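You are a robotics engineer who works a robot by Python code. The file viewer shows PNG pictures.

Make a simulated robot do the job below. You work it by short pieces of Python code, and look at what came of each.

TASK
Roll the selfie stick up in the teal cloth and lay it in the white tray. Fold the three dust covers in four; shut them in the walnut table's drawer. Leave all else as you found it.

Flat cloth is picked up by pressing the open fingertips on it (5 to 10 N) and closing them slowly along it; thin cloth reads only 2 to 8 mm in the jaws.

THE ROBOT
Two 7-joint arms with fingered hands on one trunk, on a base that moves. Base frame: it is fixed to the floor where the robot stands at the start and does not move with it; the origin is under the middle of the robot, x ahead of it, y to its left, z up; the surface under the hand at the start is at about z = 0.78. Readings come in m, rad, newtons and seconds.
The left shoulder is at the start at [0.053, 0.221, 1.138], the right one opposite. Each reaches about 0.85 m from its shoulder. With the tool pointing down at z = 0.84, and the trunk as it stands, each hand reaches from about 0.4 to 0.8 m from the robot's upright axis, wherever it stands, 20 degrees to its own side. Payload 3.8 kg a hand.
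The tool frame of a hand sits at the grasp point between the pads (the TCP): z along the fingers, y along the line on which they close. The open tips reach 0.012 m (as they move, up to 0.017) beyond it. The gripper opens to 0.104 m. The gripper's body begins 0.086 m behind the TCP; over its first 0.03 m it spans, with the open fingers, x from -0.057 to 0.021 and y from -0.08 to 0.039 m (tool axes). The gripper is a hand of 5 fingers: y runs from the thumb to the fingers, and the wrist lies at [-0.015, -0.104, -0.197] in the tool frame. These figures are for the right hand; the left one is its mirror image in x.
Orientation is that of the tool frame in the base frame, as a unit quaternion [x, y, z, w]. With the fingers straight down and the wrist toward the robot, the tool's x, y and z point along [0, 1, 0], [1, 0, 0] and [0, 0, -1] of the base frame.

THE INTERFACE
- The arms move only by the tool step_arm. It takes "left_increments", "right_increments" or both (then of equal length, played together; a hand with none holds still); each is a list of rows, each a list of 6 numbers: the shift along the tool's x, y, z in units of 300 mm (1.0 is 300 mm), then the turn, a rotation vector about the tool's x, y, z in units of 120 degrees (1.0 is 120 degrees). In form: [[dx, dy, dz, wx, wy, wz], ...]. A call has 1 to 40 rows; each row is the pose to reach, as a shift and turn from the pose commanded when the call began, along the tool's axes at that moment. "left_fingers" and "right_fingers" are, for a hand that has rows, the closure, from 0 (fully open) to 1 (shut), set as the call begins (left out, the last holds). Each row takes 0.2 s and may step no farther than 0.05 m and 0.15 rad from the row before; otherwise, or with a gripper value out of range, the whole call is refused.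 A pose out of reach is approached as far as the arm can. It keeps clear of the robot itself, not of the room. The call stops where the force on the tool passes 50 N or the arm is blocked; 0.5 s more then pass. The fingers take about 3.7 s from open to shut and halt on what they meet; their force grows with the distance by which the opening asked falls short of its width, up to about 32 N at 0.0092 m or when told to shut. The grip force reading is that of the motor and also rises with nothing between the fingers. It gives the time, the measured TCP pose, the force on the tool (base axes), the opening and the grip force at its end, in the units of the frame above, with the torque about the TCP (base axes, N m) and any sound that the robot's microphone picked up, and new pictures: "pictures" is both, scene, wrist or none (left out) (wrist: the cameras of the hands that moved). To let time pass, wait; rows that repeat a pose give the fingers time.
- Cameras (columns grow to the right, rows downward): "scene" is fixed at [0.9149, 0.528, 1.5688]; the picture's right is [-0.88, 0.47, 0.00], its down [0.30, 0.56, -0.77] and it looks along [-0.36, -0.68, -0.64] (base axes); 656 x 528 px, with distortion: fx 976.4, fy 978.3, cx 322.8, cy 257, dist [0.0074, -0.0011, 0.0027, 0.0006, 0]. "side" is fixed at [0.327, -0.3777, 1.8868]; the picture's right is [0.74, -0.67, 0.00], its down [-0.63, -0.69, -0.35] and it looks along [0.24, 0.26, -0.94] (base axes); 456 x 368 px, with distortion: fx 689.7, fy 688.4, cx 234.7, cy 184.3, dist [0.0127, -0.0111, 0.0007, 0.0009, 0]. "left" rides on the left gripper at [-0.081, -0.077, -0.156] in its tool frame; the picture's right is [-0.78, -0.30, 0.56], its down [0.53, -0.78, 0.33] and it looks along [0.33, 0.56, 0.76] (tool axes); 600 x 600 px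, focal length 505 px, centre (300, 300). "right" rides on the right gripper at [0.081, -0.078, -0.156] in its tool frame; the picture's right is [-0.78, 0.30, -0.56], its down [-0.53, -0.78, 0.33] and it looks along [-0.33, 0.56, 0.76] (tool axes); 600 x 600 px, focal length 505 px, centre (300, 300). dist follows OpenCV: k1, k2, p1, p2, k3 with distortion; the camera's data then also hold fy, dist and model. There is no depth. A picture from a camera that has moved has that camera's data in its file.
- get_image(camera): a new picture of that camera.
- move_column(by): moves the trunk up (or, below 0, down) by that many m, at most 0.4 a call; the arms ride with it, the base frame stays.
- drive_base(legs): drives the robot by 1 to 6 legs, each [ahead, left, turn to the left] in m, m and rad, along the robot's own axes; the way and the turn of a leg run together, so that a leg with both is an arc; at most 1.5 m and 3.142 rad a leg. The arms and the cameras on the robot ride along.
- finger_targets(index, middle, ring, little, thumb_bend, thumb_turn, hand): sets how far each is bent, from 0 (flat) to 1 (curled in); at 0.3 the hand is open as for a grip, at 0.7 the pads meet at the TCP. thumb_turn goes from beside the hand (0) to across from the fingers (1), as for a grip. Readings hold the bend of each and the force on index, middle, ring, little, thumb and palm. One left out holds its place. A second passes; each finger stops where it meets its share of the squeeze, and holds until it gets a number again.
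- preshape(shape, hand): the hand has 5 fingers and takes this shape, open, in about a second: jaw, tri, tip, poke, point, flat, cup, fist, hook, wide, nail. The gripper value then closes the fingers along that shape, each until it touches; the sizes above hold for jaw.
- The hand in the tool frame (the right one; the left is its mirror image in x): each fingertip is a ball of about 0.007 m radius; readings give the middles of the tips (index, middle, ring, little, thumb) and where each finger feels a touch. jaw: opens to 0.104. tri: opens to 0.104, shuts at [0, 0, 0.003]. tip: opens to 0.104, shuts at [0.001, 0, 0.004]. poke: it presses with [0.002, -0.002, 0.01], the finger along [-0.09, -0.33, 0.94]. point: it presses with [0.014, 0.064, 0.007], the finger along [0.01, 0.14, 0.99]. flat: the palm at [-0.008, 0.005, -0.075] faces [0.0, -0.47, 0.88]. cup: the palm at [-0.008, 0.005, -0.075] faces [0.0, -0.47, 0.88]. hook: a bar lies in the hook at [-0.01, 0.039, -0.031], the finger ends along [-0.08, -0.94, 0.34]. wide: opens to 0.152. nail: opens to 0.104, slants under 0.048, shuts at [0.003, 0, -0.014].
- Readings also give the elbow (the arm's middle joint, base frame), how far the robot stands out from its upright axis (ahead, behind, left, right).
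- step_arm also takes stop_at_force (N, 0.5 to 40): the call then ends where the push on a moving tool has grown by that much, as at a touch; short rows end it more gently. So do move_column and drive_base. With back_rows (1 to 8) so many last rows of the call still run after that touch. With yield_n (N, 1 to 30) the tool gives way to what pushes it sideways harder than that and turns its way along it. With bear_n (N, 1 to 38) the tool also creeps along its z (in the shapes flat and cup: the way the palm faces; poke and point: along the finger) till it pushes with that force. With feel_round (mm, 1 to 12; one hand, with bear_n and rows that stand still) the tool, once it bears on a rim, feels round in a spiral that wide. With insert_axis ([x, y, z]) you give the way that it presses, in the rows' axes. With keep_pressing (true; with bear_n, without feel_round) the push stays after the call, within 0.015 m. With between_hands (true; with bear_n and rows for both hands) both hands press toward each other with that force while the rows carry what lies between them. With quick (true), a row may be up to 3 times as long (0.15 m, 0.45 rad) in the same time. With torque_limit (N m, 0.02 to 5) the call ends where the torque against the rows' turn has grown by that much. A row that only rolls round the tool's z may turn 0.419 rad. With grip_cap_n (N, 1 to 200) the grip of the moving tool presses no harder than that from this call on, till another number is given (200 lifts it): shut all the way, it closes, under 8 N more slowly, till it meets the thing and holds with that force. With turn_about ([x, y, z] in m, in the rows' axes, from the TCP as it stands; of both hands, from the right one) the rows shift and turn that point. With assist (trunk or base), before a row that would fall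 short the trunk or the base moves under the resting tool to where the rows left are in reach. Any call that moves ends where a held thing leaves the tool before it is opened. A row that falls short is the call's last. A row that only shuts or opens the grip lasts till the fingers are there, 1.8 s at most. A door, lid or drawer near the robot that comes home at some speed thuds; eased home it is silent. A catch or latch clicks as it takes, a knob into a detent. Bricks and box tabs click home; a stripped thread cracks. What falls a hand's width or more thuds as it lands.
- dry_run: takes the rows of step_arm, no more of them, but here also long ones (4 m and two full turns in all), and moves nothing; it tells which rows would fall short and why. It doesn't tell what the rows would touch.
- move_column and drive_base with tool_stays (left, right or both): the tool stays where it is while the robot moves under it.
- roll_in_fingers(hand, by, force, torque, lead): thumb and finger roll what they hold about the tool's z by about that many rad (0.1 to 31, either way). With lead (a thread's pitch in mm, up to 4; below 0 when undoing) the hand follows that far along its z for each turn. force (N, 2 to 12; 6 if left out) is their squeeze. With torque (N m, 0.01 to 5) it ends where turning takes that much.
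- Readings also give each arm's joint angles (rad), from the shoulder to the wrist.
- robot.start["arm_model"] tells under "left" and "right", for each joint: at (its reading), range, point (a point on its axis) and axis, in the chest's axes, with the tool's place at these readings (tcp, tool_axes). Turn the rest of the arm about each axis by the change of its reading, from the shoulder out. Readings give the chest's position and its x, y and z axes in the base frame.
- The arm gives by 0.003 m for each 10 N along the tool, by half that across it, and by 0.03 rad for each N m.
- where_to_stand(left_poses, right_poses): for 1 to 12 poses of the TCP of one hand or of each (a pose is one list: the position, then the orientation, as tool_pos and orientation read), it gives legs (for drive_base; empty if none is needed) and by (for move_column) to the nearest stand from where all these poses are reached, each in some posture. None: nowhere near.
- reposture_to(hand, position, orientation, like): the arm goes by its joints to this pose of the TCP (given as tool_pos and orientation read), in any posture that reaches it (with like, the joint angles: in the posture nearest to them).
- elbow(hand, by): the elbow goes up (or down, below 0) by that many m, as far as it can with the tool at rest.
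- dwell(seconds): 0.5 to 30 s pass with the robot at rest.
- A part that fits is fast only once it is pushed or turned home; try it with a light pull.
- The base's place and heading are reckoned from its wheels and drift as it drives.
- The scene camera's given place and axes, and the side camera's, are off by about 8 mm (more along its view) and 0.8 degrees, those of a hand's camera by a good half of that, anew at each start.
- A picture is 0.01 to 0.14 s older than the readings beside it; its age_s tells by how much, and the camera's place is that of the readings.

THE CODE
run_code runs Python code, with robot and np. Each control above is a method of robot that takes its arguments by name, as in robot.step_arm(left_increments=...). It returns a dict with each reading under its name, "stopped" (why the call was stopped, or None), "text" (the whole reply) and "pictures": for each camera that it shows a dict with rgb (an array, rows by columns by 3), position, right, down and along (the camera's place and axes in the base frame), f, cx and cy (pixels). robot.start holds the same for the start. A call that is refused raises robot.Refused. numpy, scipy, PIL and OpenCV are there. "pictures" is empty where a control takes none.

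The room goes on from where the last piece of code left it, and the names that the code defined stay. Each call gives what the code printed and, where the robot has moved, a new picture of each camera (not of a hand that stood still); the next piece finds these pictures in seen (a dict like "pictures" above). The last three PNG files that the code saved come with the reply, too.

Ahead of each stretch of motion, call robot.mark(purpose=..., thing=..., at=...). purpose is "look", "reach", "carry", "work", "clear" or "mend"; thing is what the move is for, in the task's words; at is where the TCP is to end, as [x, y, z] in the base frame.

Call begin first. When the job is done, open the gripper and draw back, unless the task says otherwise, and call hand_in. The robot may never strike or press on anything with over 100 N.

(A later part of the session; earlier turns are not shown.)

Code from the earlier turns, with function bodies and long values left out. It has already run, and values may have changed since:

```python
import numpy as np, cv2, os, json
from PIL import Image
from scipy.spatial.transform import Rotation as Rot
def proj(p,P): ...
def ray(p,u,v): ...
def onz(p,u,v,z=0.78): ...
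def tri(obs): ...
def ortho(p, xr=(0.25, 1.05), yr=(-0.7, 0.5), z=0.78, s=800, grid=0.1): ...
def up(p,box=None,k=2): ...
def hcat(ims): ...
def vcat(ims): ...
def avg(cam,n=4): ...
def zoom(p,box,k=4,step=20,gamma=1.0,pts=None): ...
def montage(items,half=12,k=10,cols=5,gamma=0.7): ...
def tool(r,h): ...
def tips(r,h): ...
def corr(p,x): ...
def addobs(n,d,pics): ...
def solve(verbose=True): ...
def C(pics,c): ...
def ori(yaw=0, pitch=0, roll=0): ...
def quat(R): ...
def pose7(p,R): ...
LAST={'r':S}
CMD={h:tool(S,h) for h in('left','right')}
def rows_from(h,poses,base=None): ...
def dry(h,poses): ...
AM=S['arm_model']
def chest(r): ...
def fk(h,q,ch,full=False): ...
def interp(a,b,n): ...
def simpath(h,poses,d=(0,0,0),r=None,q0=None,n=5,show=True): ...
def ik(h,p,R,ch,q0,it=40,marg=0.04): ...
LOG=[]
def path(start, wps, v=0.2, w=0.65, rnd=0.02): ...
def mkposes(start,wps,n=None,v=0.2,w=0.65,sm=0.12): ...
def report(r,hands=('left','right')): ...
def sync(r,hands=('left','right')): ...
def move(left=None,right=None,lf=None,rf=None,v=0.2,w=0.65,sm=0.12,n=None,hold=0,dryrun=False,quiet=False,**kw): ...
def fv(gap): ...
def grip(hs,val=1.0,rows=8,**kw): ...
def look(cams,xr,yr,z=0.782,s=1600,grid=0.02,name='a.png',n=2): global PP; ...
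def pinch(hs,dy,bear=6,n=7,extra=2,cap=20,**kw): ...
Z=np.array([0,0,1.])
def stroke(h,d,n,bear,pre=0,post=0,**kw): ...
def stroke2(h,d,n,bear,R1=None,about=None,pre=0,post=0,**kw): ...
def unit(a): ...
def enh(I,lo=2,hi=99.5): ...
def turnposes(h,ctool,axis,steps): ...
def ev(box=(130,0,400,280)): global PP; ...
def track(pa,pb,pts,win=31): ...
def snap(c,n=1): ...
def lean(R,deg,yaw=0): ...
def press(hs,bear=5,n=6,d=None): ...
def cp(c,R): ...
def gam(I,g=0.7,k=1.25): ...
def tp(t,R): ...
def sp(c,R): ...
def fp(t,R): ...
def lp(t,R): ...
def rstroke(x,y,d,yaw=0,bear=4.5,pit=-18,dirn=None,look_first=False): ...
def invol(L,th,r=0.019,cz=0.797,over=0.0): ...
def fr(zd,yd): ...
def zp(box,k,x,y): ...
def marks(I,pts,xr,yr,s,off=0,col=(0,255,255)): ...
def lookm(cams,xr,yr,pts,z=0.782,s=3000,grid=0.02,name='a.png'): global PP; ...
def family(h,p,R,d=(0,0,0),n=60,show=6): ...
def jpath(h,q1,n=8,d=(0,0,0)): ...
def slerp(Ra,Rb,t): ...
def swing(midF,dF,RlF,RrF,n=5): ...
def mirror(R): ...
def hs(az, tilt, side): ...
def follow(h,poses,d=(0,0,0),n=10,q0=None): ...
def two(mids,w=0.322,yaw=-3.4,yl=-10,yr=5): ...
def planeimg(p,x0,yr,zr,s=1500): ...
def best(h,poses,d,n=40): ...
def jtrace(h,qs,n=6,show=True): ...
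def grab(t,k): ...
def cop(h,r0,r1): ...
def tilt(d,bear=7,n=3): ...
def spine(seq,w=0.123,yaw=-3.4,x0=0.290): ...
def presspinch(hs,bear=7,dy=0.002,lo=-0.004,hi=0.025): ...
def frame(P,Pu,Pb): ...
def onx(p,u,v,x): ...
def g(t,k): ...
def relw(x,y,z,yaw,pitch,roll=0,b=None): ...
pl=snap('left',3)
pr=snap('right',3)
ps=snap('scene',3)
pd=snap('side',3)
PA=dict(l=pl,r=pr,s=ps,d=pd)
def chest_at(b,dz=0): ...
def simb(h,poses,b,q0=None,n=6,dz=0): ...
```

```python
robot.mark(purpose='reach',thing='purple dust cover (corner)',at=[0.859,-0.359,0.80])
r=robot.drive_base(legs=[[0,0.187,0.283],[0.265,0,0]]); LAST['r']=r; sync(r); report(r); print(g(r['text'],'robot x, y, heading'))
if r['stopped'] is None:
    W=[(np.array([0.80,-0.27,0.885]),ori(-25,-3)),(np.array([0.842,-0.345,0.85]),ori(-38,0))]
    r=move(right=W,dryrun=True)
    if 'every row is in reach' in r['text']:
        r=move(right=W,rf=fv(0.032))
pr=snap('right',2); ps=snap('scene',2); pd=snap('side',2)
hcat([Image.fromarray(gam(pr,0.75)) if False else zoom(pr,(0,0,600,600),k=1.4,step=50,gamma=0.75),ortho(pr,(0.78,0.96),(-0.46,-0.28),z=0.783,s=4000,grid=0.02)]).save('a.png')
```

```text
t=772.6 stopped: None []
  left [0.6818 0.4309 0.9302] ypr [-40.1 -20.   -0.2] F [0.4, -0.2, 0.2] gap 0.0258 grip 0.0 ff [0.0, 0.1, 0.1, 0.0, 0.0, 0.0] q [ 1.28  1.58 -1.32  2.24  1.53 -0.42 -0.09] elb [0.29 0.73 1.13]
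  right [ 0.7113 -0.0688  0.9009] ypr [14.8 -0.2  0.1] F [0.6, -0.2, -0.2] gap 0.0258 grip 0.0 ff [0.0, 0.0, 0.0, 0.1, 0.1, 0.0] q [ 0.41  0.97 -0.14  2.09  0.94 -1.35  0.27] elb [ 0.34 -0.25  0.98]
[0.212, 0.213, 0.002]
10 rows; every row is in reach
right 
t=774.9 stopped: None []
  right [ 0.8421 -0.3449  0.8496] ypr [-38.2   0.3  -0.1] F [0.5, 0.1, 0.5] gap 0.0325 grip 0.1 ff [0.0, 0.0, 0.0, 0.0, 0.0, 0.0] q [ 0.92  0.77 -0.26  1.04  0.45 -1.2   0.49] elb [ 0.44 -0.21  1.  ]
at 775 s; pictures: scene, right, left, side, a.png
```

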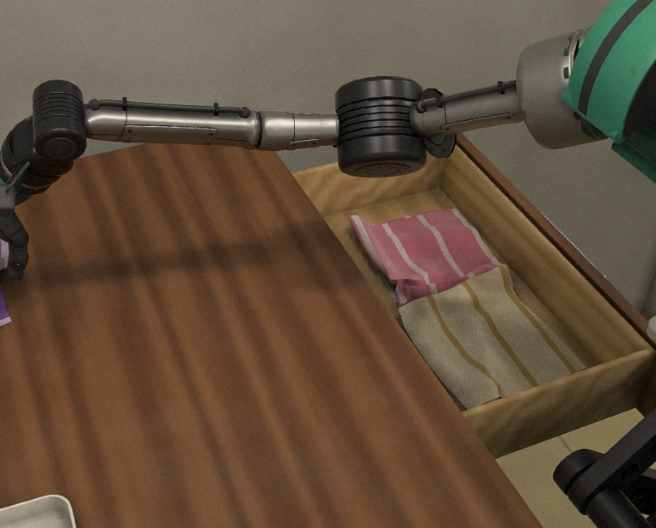

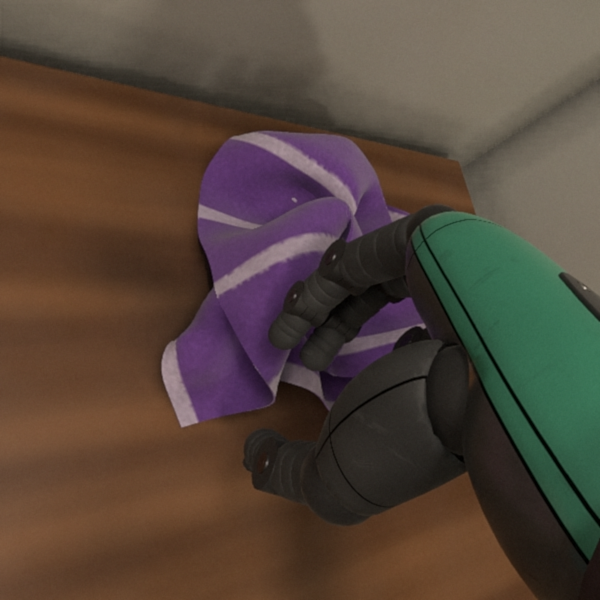

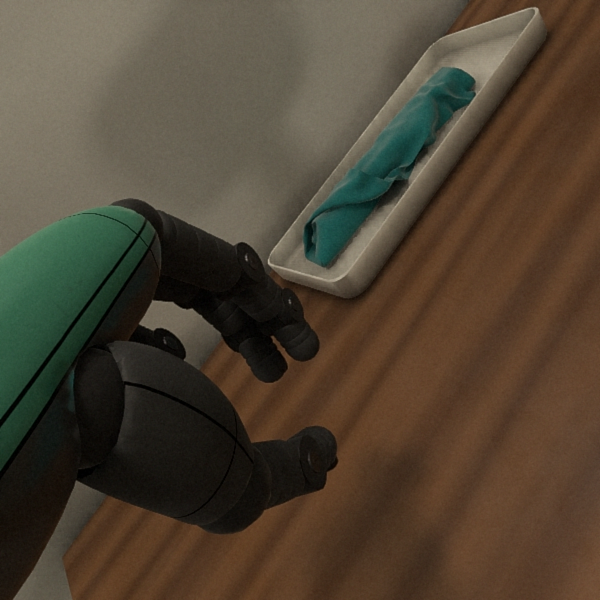

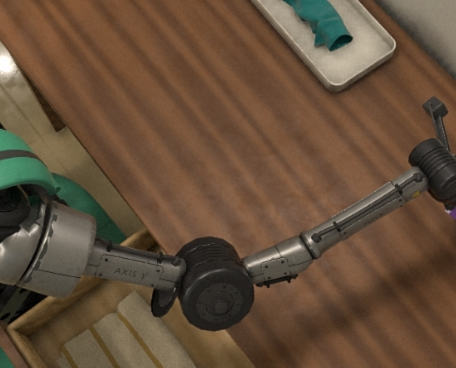

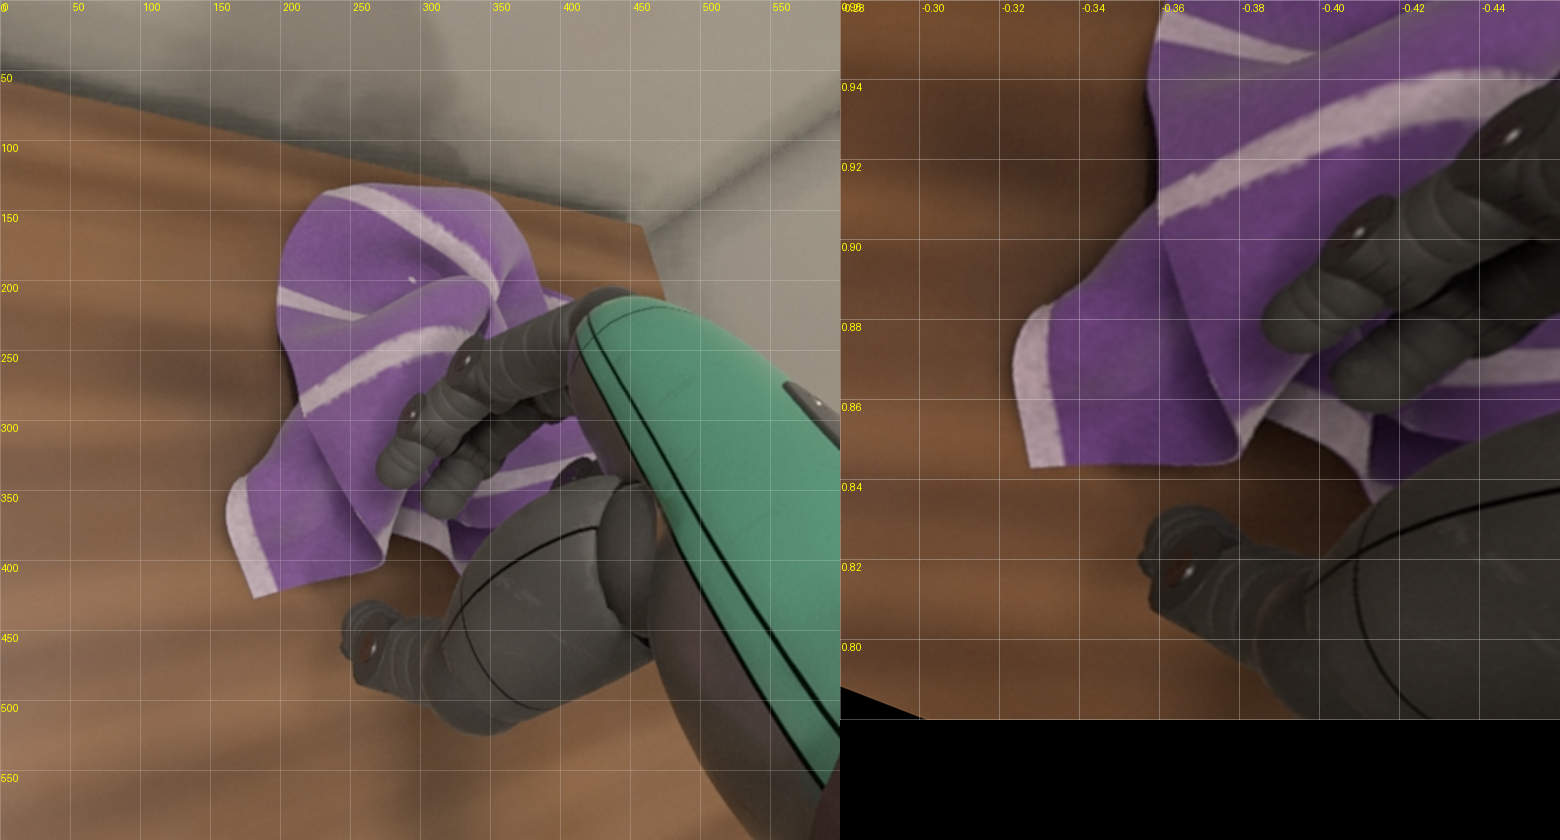

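```python
C0=onz(pr,182,427,0.783); print(C0)
L_=PA['l']; off=proj(L_,C0)-np.array([284.5,180]); print(off)
def T(ul,ur): return tri([(L_,ul[0]+off[0],ul[1]+off[1]),(pr,*ur)])
print('stripe end',T((254,172),(217,295)))
print('edge stripe far',T((263,184),(168,343)))
print('near turn',T((287,165),(274,402)))
print('arc top',T((280,153),(262,378)))
# epipolar help: ray from right camera for silhouette points
for uv in [(274,402),(262,378),(245,345),(230,320),(217,297)]:
    print(uv,[(onz(pr,*uv,z)[:2].round(3),(proj(L_,onz(pr,*uv,z))-off).round(0)) for z in (0.79,0.80,0.81,0.82)])
```

```text
[ 0.8429 -0.3282  0.783 ]
[-2.3646 -5.2509]
stripe end (array([ 0.8978, -0.3445,  0.8086]), [1.195378063023271, 3.852507875864626])
edge stripe far (array([ 0.8806, -0.3247,  0.793 ]), [0.2386134897691855, 0.6414097393301774])
near turn (array([ 0.8483, -0.3669,  0.7905]), [5.19810965236948, 15.471568393141922])
arc top (array([ 0.8542, -0.3648,  0.8056]), [2.092042966727875, 6.731101237294048])
(274, 402) [(array([ 0.845, -0.375]), array([292., 156.])), (array([ 0.844, -0.369]), array([287., 154.])), (array([ 0.844, -0.362]), array([281., 152.])), (array([ 0.843, -0.356]), array([276., 149.]))]
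(262, 378) [(array([ 0.858, -0.371]), array([286., 160.])), (array([ 0.856, -0.365]), array([281., 158.])), (array([ 0.855, -0.359]), array([275., 156.])), (array([ 0.854, -0.353]), array([270., 153.]))]
(245, 345) [(array([ 0.875, -0.366]), array([277., 166.])), (array([ 0.874, -0.36 ]), array([272., 164.])), (array([ 0.872, -0.354]), array([267., 161.])), (array([ 0.87 , -0.348]), array([262., 158.]))]
(230, 320) [(array([ 0.889, -0.361]), array([270., 171.])), (array([ 0.887, -0.355]), array([265., 168.])), (array([ 0.884, -0.349]), array([261., 166.])), (array([ 0.881, -0.343]), array([256., 163.]))]
(217, 297) [(array([ 0.902, -0.356]), array([264., 175.])), (array([ 0.899, -0.351]), array([259., 172.])), (array([ 0.896, -0.345]), array([255., 170.])), (array([ 0.892, -0.34 ]), array([251., 167.]))]
at 775 s; pictures: none, as the robot has not moved
```

```python
dg=unit(-50); Rp=ori(-50,0.2)
Pp=np.array([C0[0],C0[1],0.800])+dg*0.025
W=[(Pp-dg*0.024+Z*0.018,Rp,0.06),(Pp-dg*0.020+Z*0.003,Rp,0.05),(Pp,Rp,0.04)]
r=move(right=W,rf=fv(0.026),v=0.06,sm=0.08)
pr=snap('right',2)
tp=tips(r,'right'); print(tp.round(4))
hcat([zoom(pr,(120,200,420,500),k=2.6,step=20,gamma=0.75),marks(ortho(pr,(0.78,0.96),(-0.46,-0.28),z=0.783,s=4000,grid=0.02),[tp[0],tp[1],tp[4]],(0.78,0.96),(-0.46,-0.28),4000)]).save('a.png')
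```

```text
t=777.0 stopped: None []
  right [ 0.8601 -0.3473  0.7998] ypr [-49.8   0.2   0.1] F [0.4, 0.1, 0.2] gap 0.0267 grip 0.2 ff [0.1, 0.0, 0.0, 0.1, 0.0, 0.0] q [ 1.02  0.65 -0.32  0.78  0.26 -1.11  0.7 ] elb [ 0.47 -0.18  1.  ]
[[ 0.8795 -0.3572  0.7955]
 [ 0.8656 -0.3684  0.797 ]
 [ 0.8369 -0.3584  0.8548]
 [ 0.8262 -0.3651  0.8618]
 [ 0.8459 -0.3307  0.7967]]
at 777 s; pictures: scene, right, side, a.png
```

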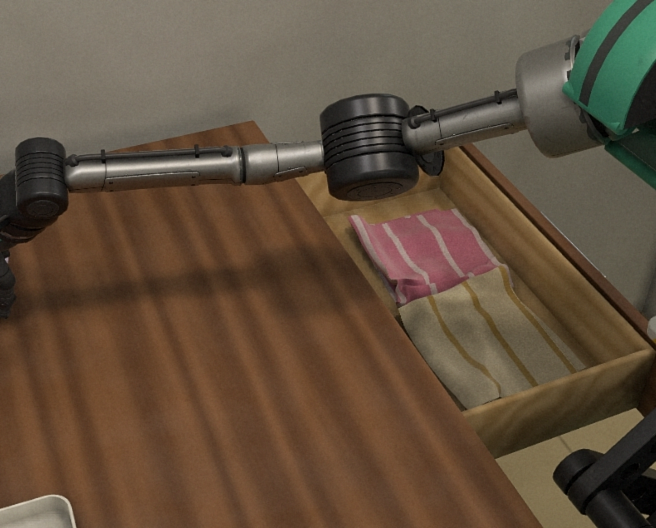

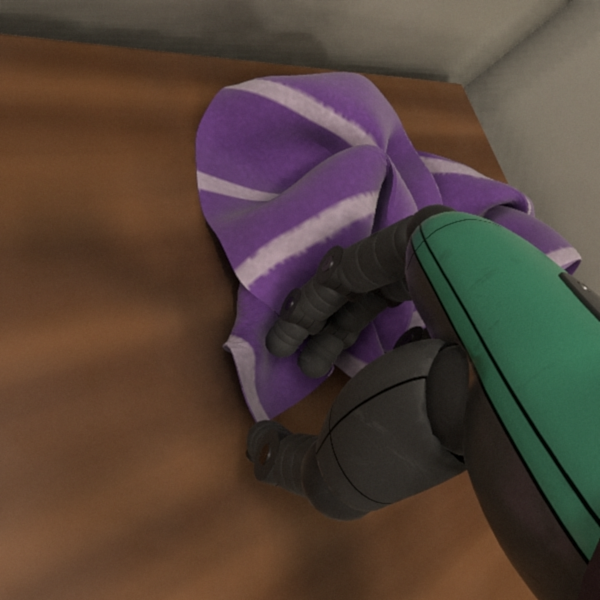

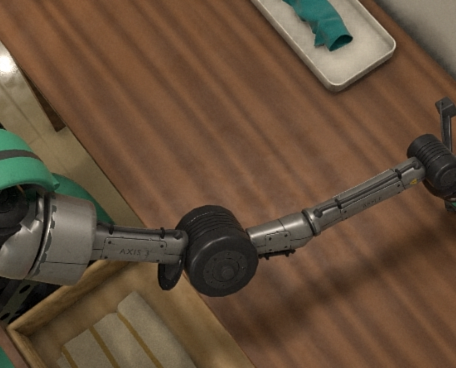

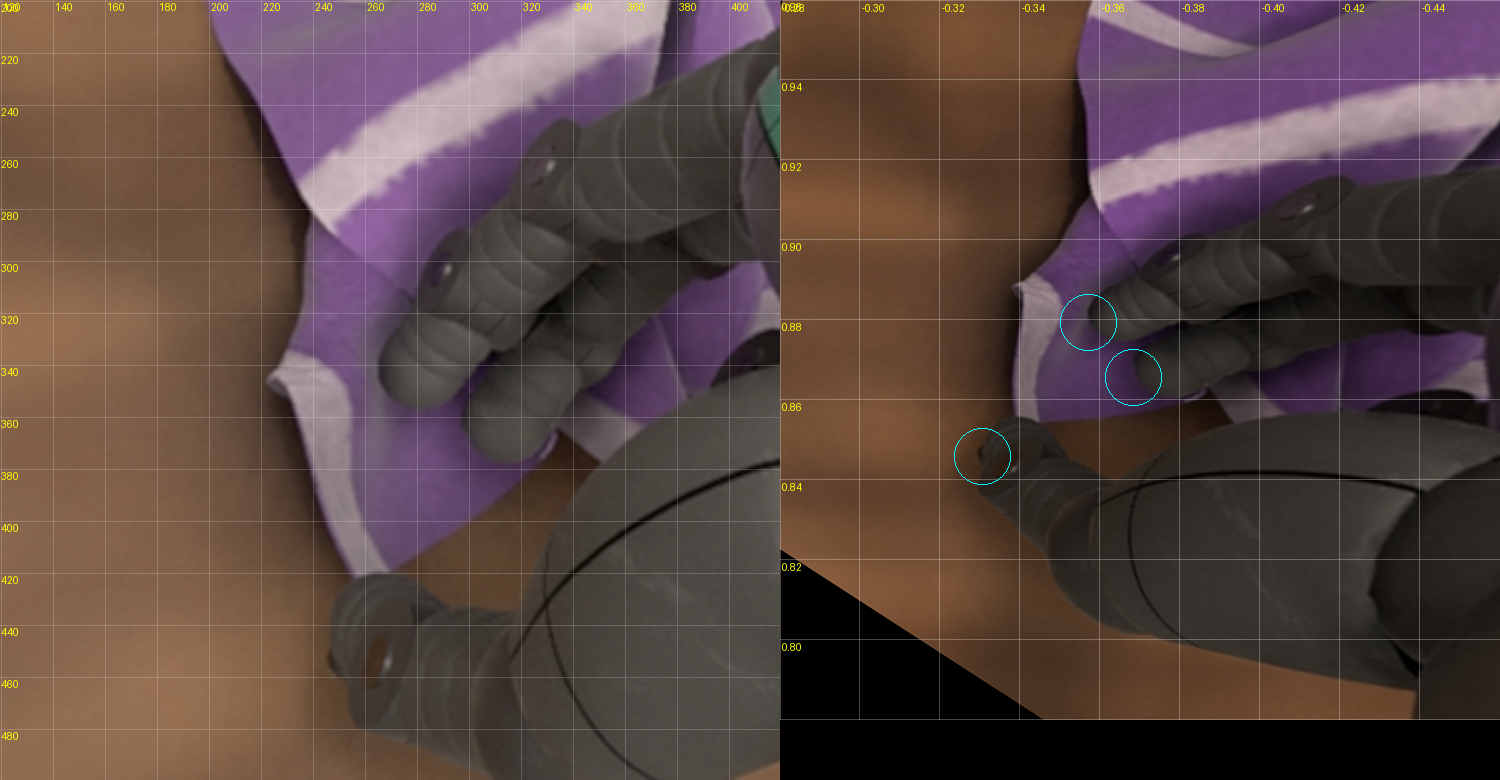

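```python
robot.mark(purpose='work',thing='purple dust cover (pinch its corner)',at=[0.861,-0.349,0.794])
r=presspinch(['right'],dy=0.003)
pr=snap('right',2)
zoom(pr,(120,200,420,500),k=2.6,step=20,gamma=0.75).save('a.png')
```

```text
t=778.5 stopped: None []
  right [ 0.8603 -0.3473  0.7943] ypr [-49.8  -0.5   0.3] F [0.2, -0.7, 6.7] gap 0.0264 grip 0.1 ff [0.0, 0.0, 0.0, 0.0, 0.0, 0.0] q [ 1.01  0.64 -0.32  0.77  0.25 -1.08  0.71] elb [ 0.47 -0.18  1.  ]
cop {'right': (np.float64(6.5), array([0.003 , 0.0231]))}
t=782.6 stopped: None []
  right [ 0.8618 -0.3491  0.7926] ypr [-49.8  -0.1   0.3] F [-1.8, 2.7, 9.0] gap 0.0 grip 20.3 ff [0.1, 0.0, 0.0, 0.0, 0.0, 0.0] q [ 1.03  0.63 -0.32  0.72  0.26 -1.07  0.7 ] elb [ 0.47 -0.17  1.01]
['left_fingertips: [[-0.0092, 0.0192, 0.0042], [0.0075, 0.0192, 0.004], [0.0248, -0.0071, -0.0553], [0.037, -0.0079, -0.0631], [0.0006, -0.0202, 0.0031]]', 'right_fingertips: [[0.0098, -0.0019, 0.0022], [-0.0096, -0.0042, 0.0024], [-0.0248, -0.0041, -0.0656], [-0.0377, -0.006, -0.0709], [0.0007, -0.0049, 0.0017]]']
at 783 s; pictures: scene, right, side, a.png
```

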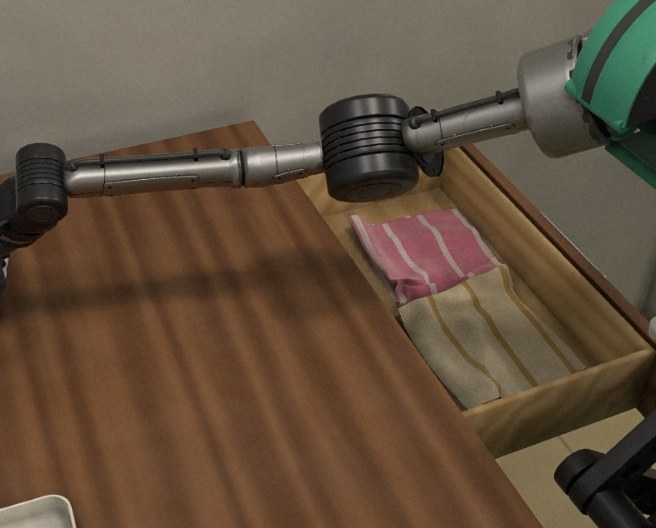

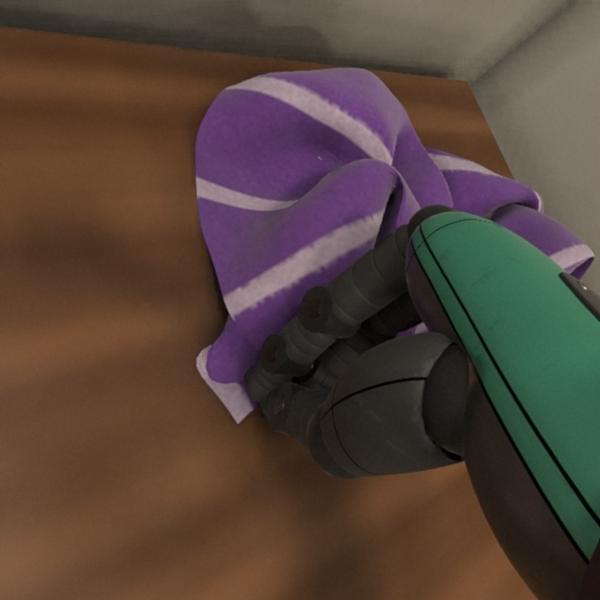

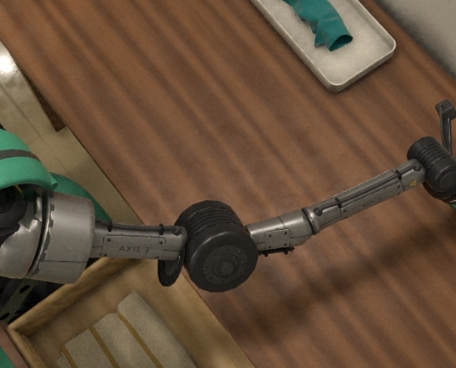

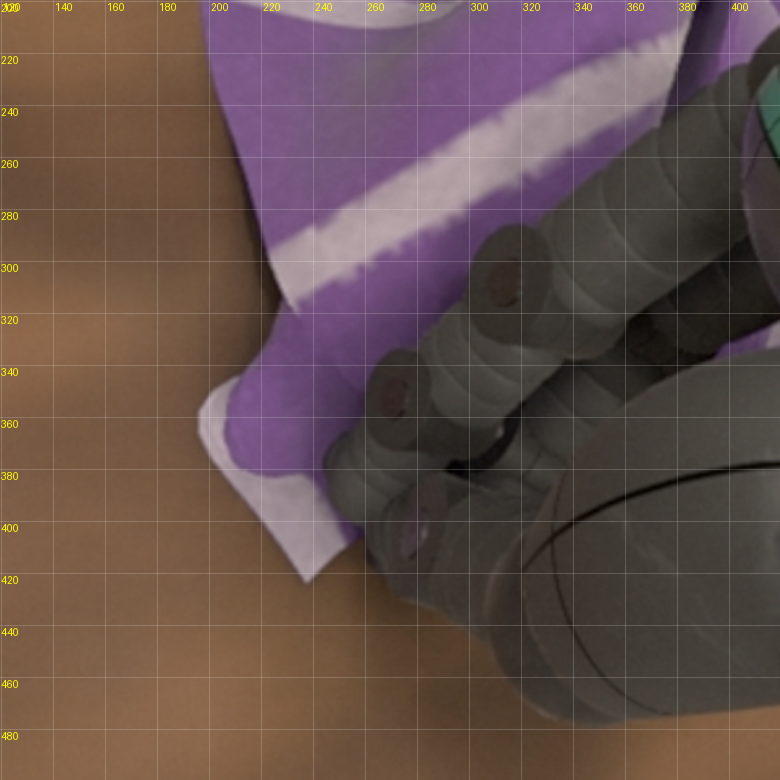

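```python
p,R=CMD['right']
r=move(right=[(p+Z*0.022,Rp)],v=0.05)
print(r['right_fingertips'])
pr=snap('right',2)
hcat([zoom(pr,(120,200,420,500),k=2.6,step=20,gamma=0.75),ortho(pr,(0.78,0.96),(-0.46,-0.28),z=0.783,s=4000,grid=0.02)]).save('a.png')
```

```text
t=783.9 stopped: None []
  right [ 0.8621 -0.3495  0.8092] ypr [-50.4   0.4  -0.5] F [0.3, -0.4, 0.0] gap 0.0 grip 19.9 ff [0.0, 0.1, 0.1, 0.1, 0.0, 0.0] q [ 1.05  0.64 -0.32  0.75  0.25 -1.13  0.69] elb [ 0.47 -0.18  1.01]
[[0.0087, -0.0005, 0.0036], [-0.0096, -0.0042, 0.0024], [-0.0248, -0.0041, -0.0656], [-0.0377, -0.006, -0.0709], [0.0013, -0.0044, 0.0016]]
at 785 s; pictures: scene, right, side, a.png
```

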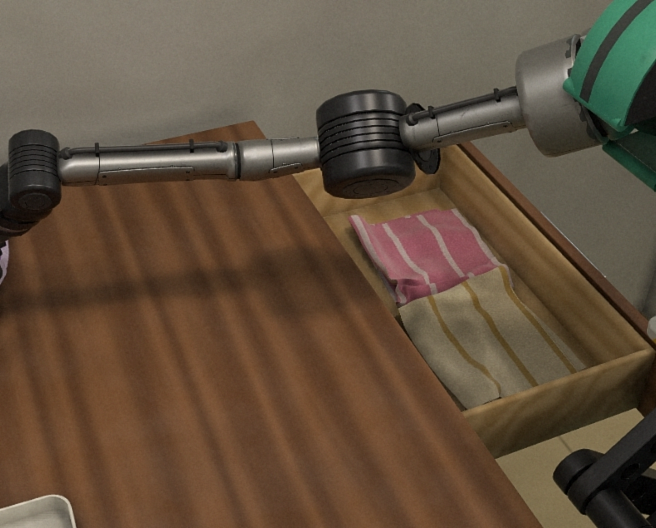

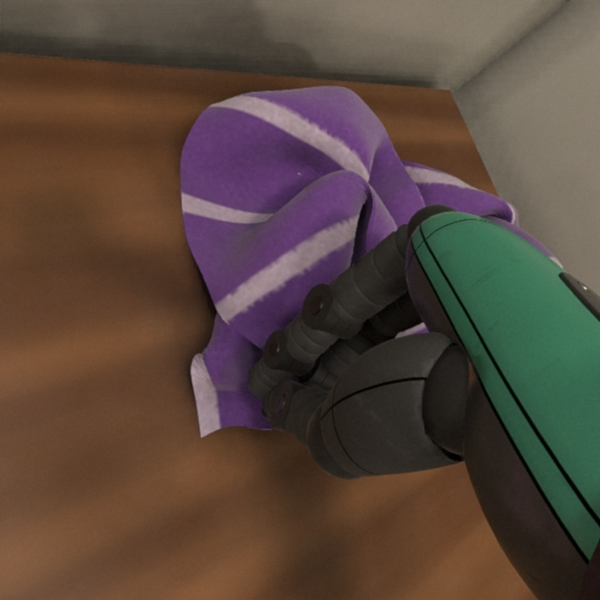

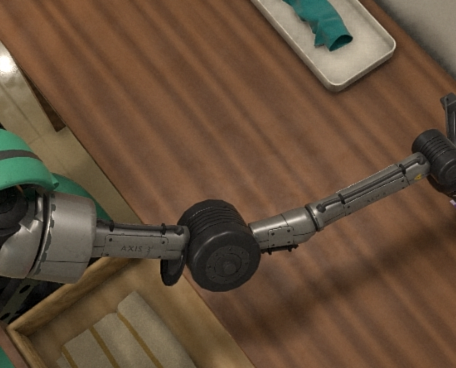

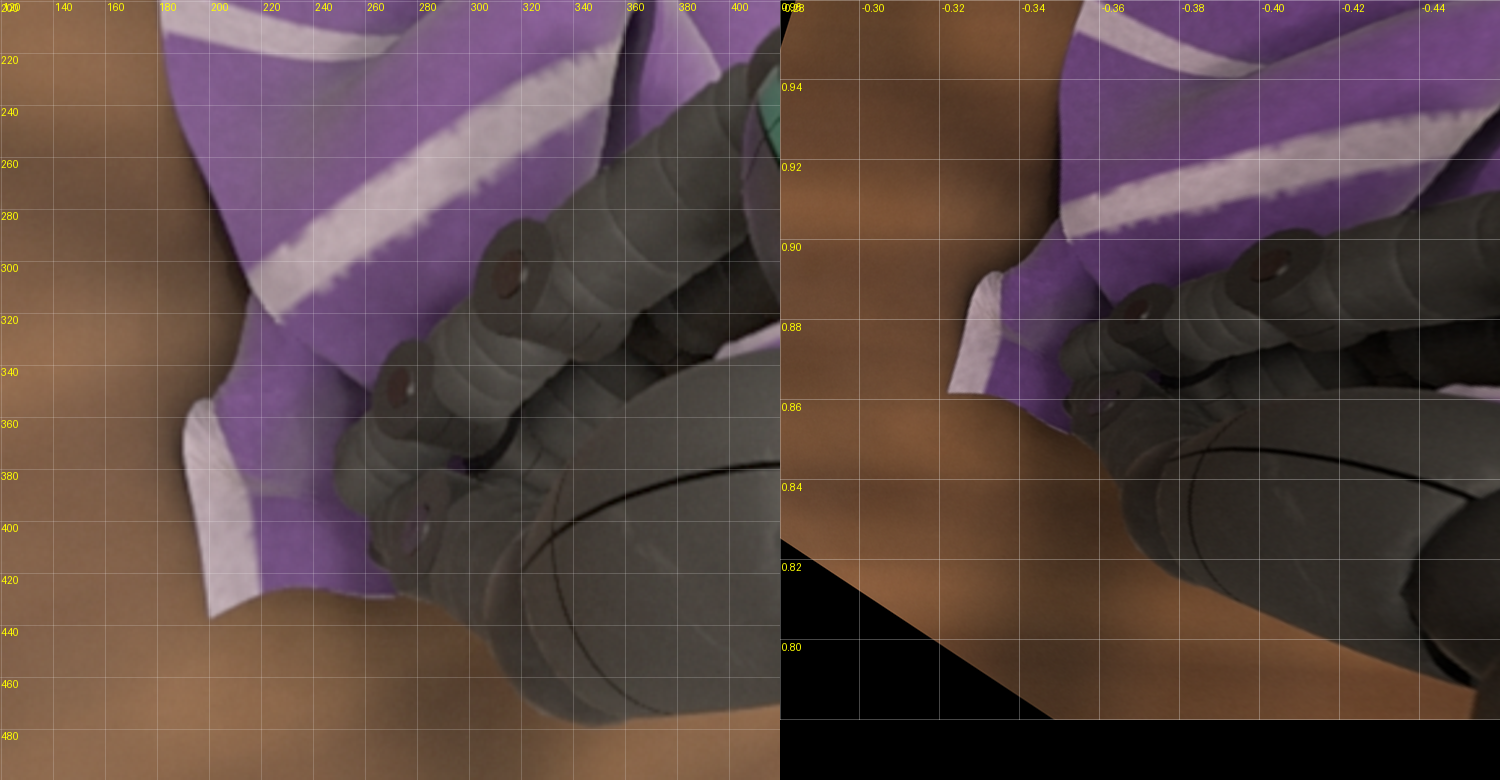

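```python
robot.mark(purpose='mend',thing='purple dust cover (draw its corner out)',at=[0.815,-0.28,0.795])
Pd=np.array([0.869,-0.343,0.800])-dg*0.025
r=move(right=[(Pd+Z*0.008,Rp,0.03),(Pd,Rp,0.03)],rf=fv(0.036),n=7)
rows=[[0,0,0,0,0,0]]*4+[[0,-0.06/0.3*(i+1)/7,0,0,0,0] for i in range(7)]
r=robot.step_arm(right_increments=rows,bear_n=3.5); LAST['r']=r; LOG.append(r['text']); sync(r,['right']); report(r,['right'])
pr=snap('right',2)
tp=tips(r,'right'); print(tp.round(4))
hcat([zoom(pr,(120,200,420,500),k=2.6,step=20,gamma=0.75),marks(ortho(pr,(0.76,0.94),(-0.42,-0.24),z=0.783,s=4000,grid=0.02),[tp[0],tp[1],tp[4]],(0.76,0.94),(-0.42,-0.24),4000)]).save('a.png')
```

```text
t=787.4 stopped: None []
  right [ 0.8534 -0.3241  0.7957] ypr [-50.4   0.3  -0.5] F [0.5, 0.2, 1.7] gap 0.0357 grip 0.0 ff [0.0, 0.1, 0.0, 0.1, 0.0, 0.1] q [ 0.94  0.65 -0.31  0.91  0.24 -1.18  0.77] elb [ 0.46 -0.18  0.99]
t=790.1 stopped: None []
  right [ 0.8144 -0.2784  0.7953] ypr [-50.4   0.   -0.5] F [1.0, -0.9, 2.8] gap 0.0357 grip 0.1 ff [0.0, 0.1, 0.0, 0.0, 0.0, 0.0] q [ 0.7   0.7  -0.26  1.3   0.24 -1.34  0.91] elb [ 0.41 -0.19  0.96]
[[ 0.8365 -0.2913  0.7917]
 [ 0.8232 -0.3036  0.7914]
 [ 0.7902 -0.2885  0.8505]
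 [ 0.7811 -0.2948  0.8576]
 [ 0.7978 -0.258   0.7921]]
at 790 s; pictures: scene, right, side, a.png
```

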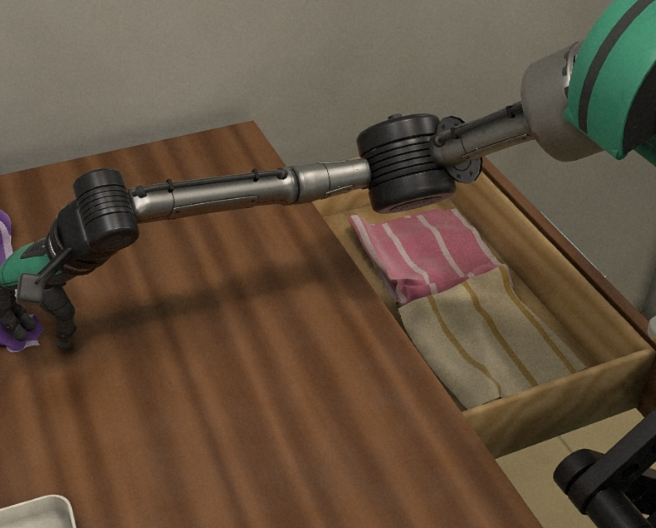

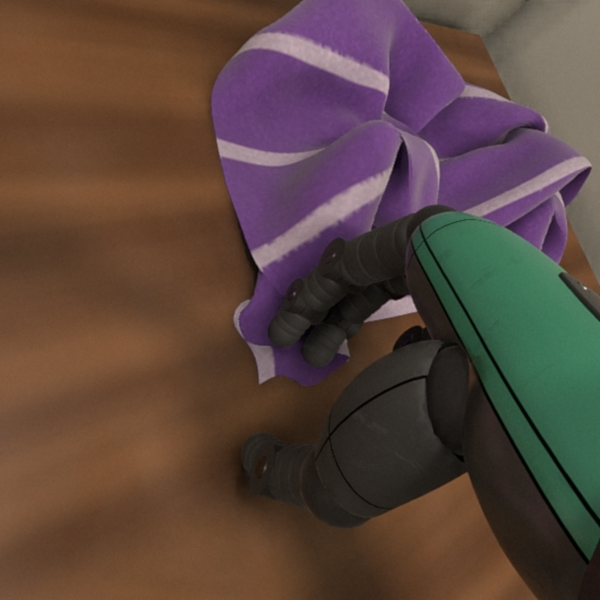

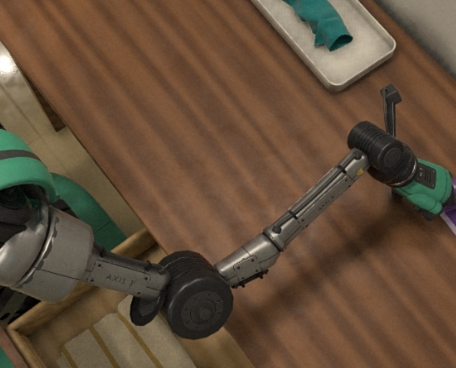

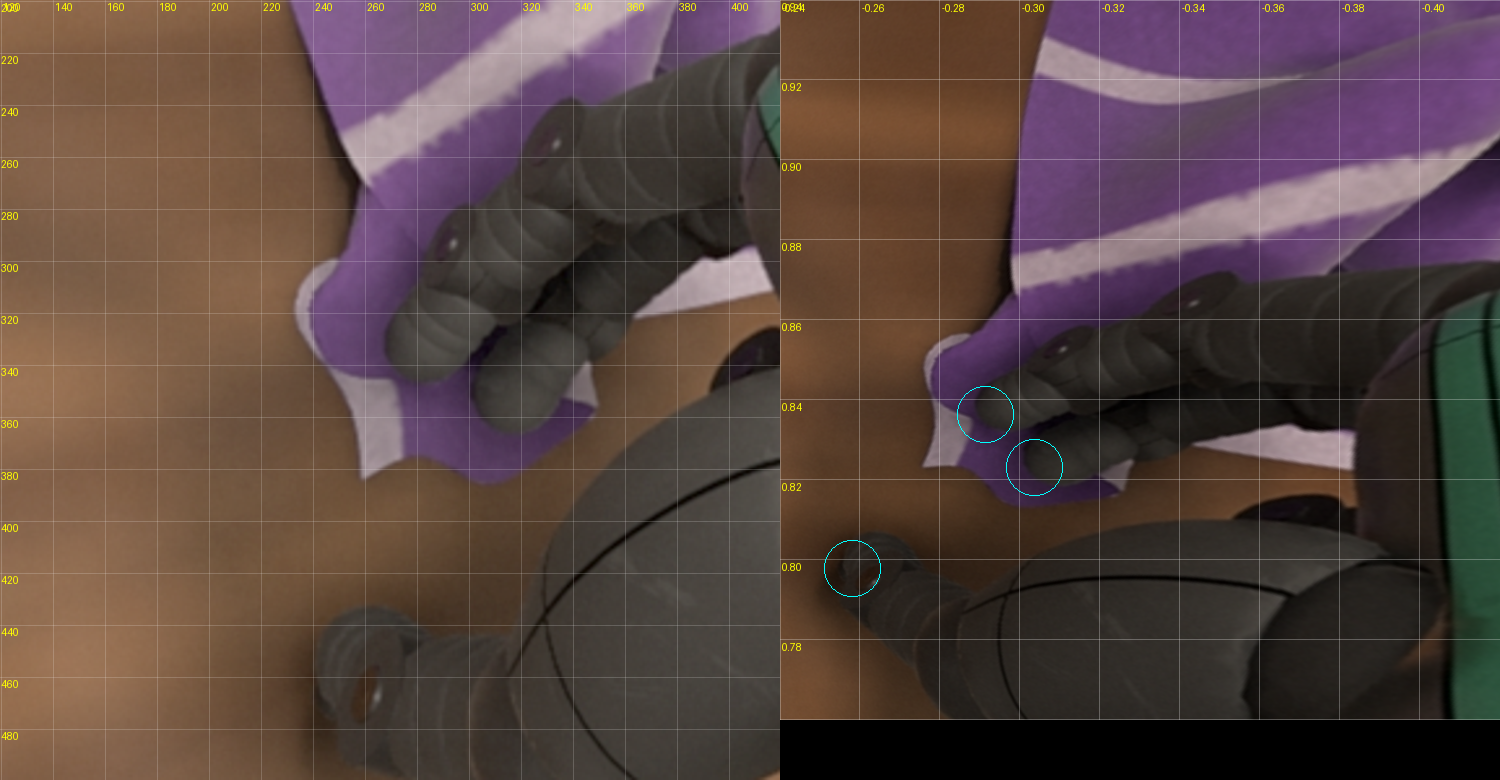

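```python
robot.mark(purpose='mend',thing='purple dust cover (pinch its corner anew)',at=[0.833,-0.291,0.795])
p,R=CMD['right']; Rq=ori(-50,-4)
r=move(right=[(p+Z*0.014+dg*0.004,Rq,0.04),(np.array([0.829,-0.290,0.808]),Rq,0.03)],rf=fv(0.008),n=6,hold=1)
pr=snap('right',2)
tp=tips(r,'right'); print(tp.round(4))
hcat([zoom(pr,(120,200,420,500),k=2.6,step=20,gamma=0.75),marks(ortho(pr,(0.76,0.94),(-0.42,-0.24),z=0.783,s=4000,grid=0.02),[tp[0],tp[1],tp[4]],(0.76,0.94),(-0.42,-0.24),4000)]).save('a.png')
```

```text
t=791.9 stopped: None []
  right [ 0.8285 -0.2891  0.806 ] ypr [-50.   -3.5  -0.1] F [0.7, 0.4, 0.2] gap 0.009 grip 0.1 ff [0.0, 0.1, 0.1, 0.0, 0.0, 0.1] q [ 0.73  0.7  -0.27  1.27  0.2  -1.29  0.91] elb [ 0.42 -0.19  0.96]
[[ 0.841  -0.2913  0.8027]
 [ 0.8286 -0.3045  0.8028]
 [ 0.8031 -0.2971  0.8614]
 [ 0.7932 -0.3031  0.8666]
 [ 0.821  -0.2799  0.8021]]
at 792 s; pictures: scene, right, side, a.png
```

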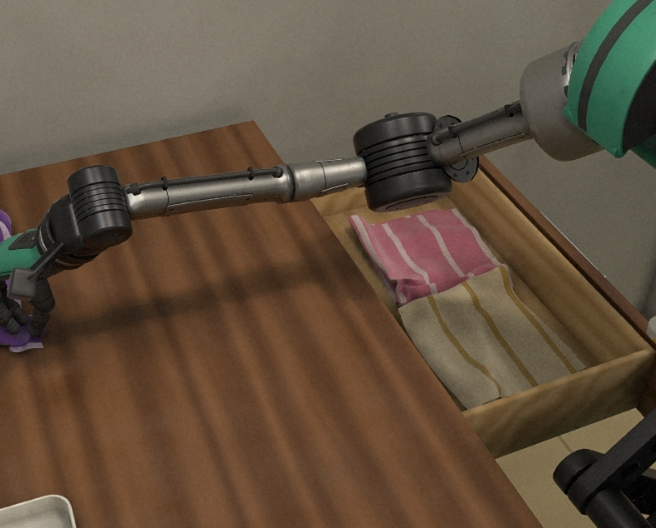

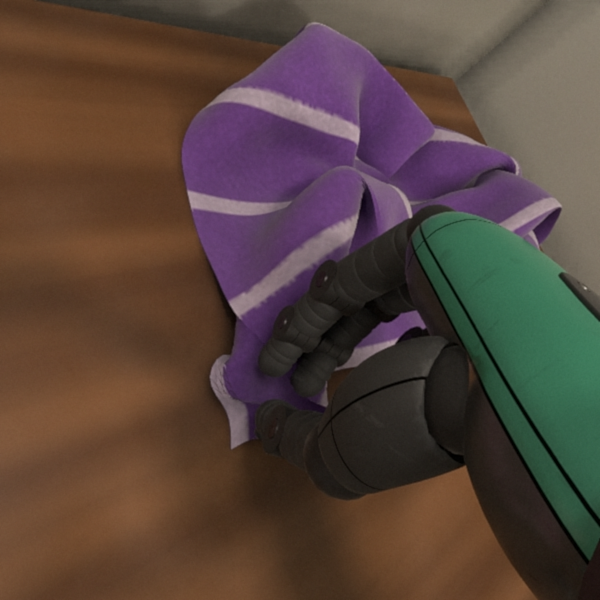

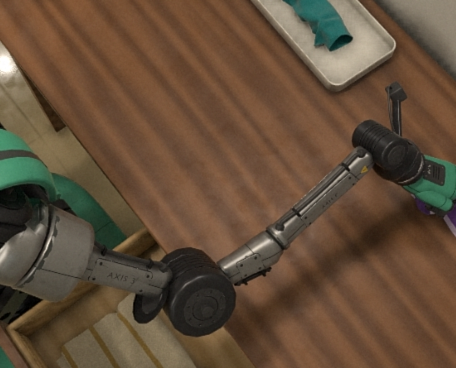

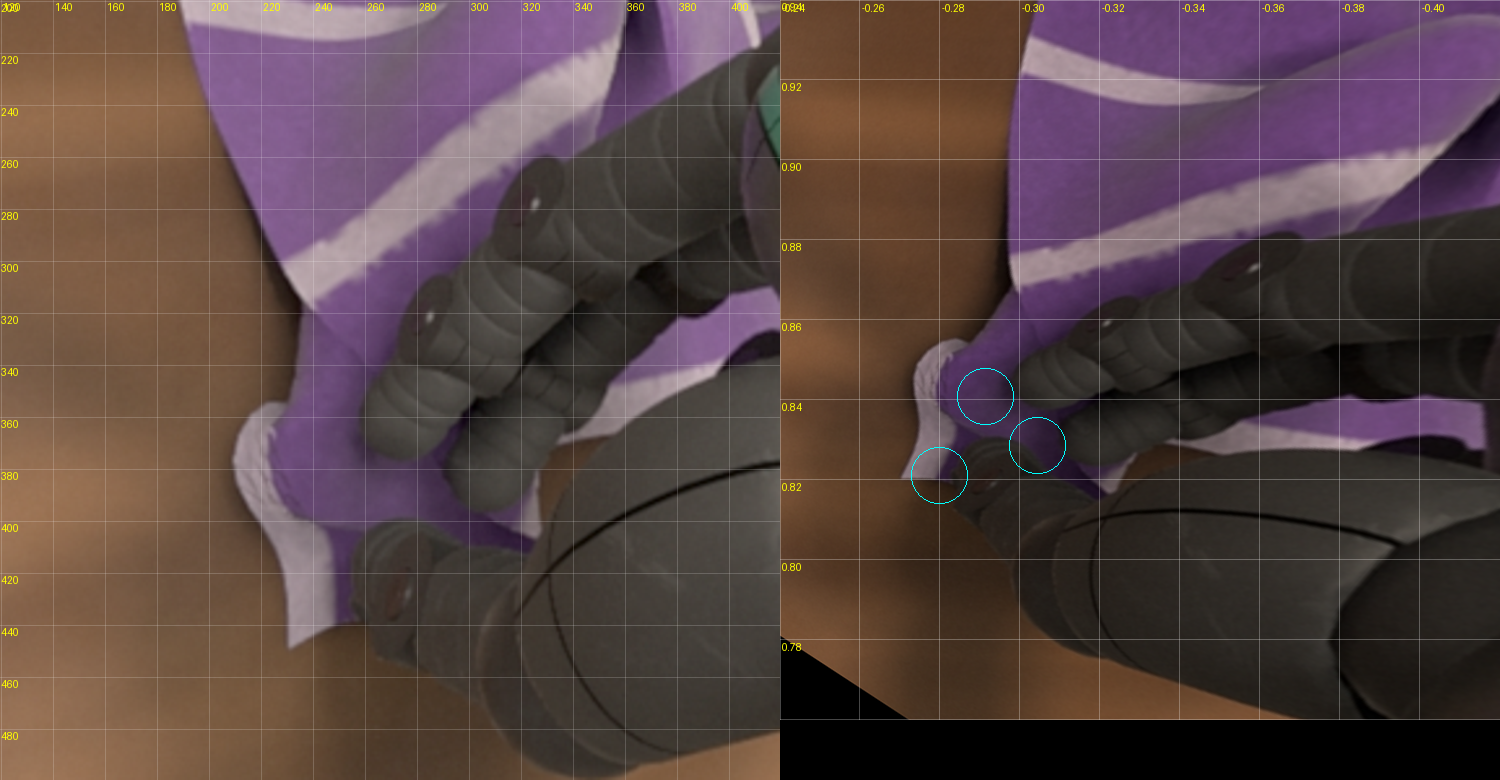

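```python
Rq=ori(-50,-12); th=np.array(r['right_fingertips'][4])
Pt=np.array([0.8285,-0.2815,0.7955])-Rq@th
r=move(right=[(Pt,Rq,0.03)],n=3,quiet=True)
r=press(['right'],bear=4,n=4); print(tips(r,'right')[[0,1,4]].round(4))
rows=[[0,0.012/0.3*min(1,(i+1)/4),0,0,0,0] for i in range(5)]
r=robot.step_arm(right_increments=rows,right_fingers=fv(0.033),bear_n=4); LAST['r']=r; LOG.append(r['text']); sync(r,['right']); report(r,['right'])
pr=snap('right',2)
tp=tips(r,'right'); print(tp[[0,1,4]].round(4))
hcat([zoom(pr,(120,200,420,500),k=2.6,step=20,gamma=0.75),marks(ortho(pr,(0.76,0.94),(-0.42,-0.24),z=0.783,s=4000,grid=0.02),[tp[0],tp[1],tp[4]],(0.76,0.94),(-0.42,-0.24),4000)]).save('a.png')
```

```text
t=794.3 stopped: None []
  right [ 0.8364 -0.29    0.797 ] ypr [-50.1 -11.6   0.2] F [0.5, 0.7, 4.2] gap 0.0072 grip 0.1 ff [0.1, 0.0, 0.1, 0.0, 0.4, 0.0] q [ 0.66  0.7  -0.3   1.31  0.06 -1.2   1.03] elb [ 0.4  -0.19  0.95]
[[ 0.8491 -0.2925  0.7951]
 [ 0.8367 -0.3056  0.7955]
 [ 0.8301 -0.282   0.7918]]
t=795.8 stopped: None []
  right [ 0.8437 -0.2992  0.7974] ypr [-50.1 -11.6   0.2] F [0.7, 0.3, 0.3] gap 0.0217 grip 5.6 ff [0.1, 0.0, 0.1, 0.0, 0.1, 0.0] q [ 0.7   0.69 -0.31  1.25  0.06 -1.17  1.  ] elb [ 0.41 -0.19  0.96]
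[[ 0.8584 -0.3035  0.7978]
 [ 0.8439 -0.3139  0.7986]
 [ 0.8411 -0.2964  0.7988]]
at 796 s; pictures: scene, right, side, a.png
```

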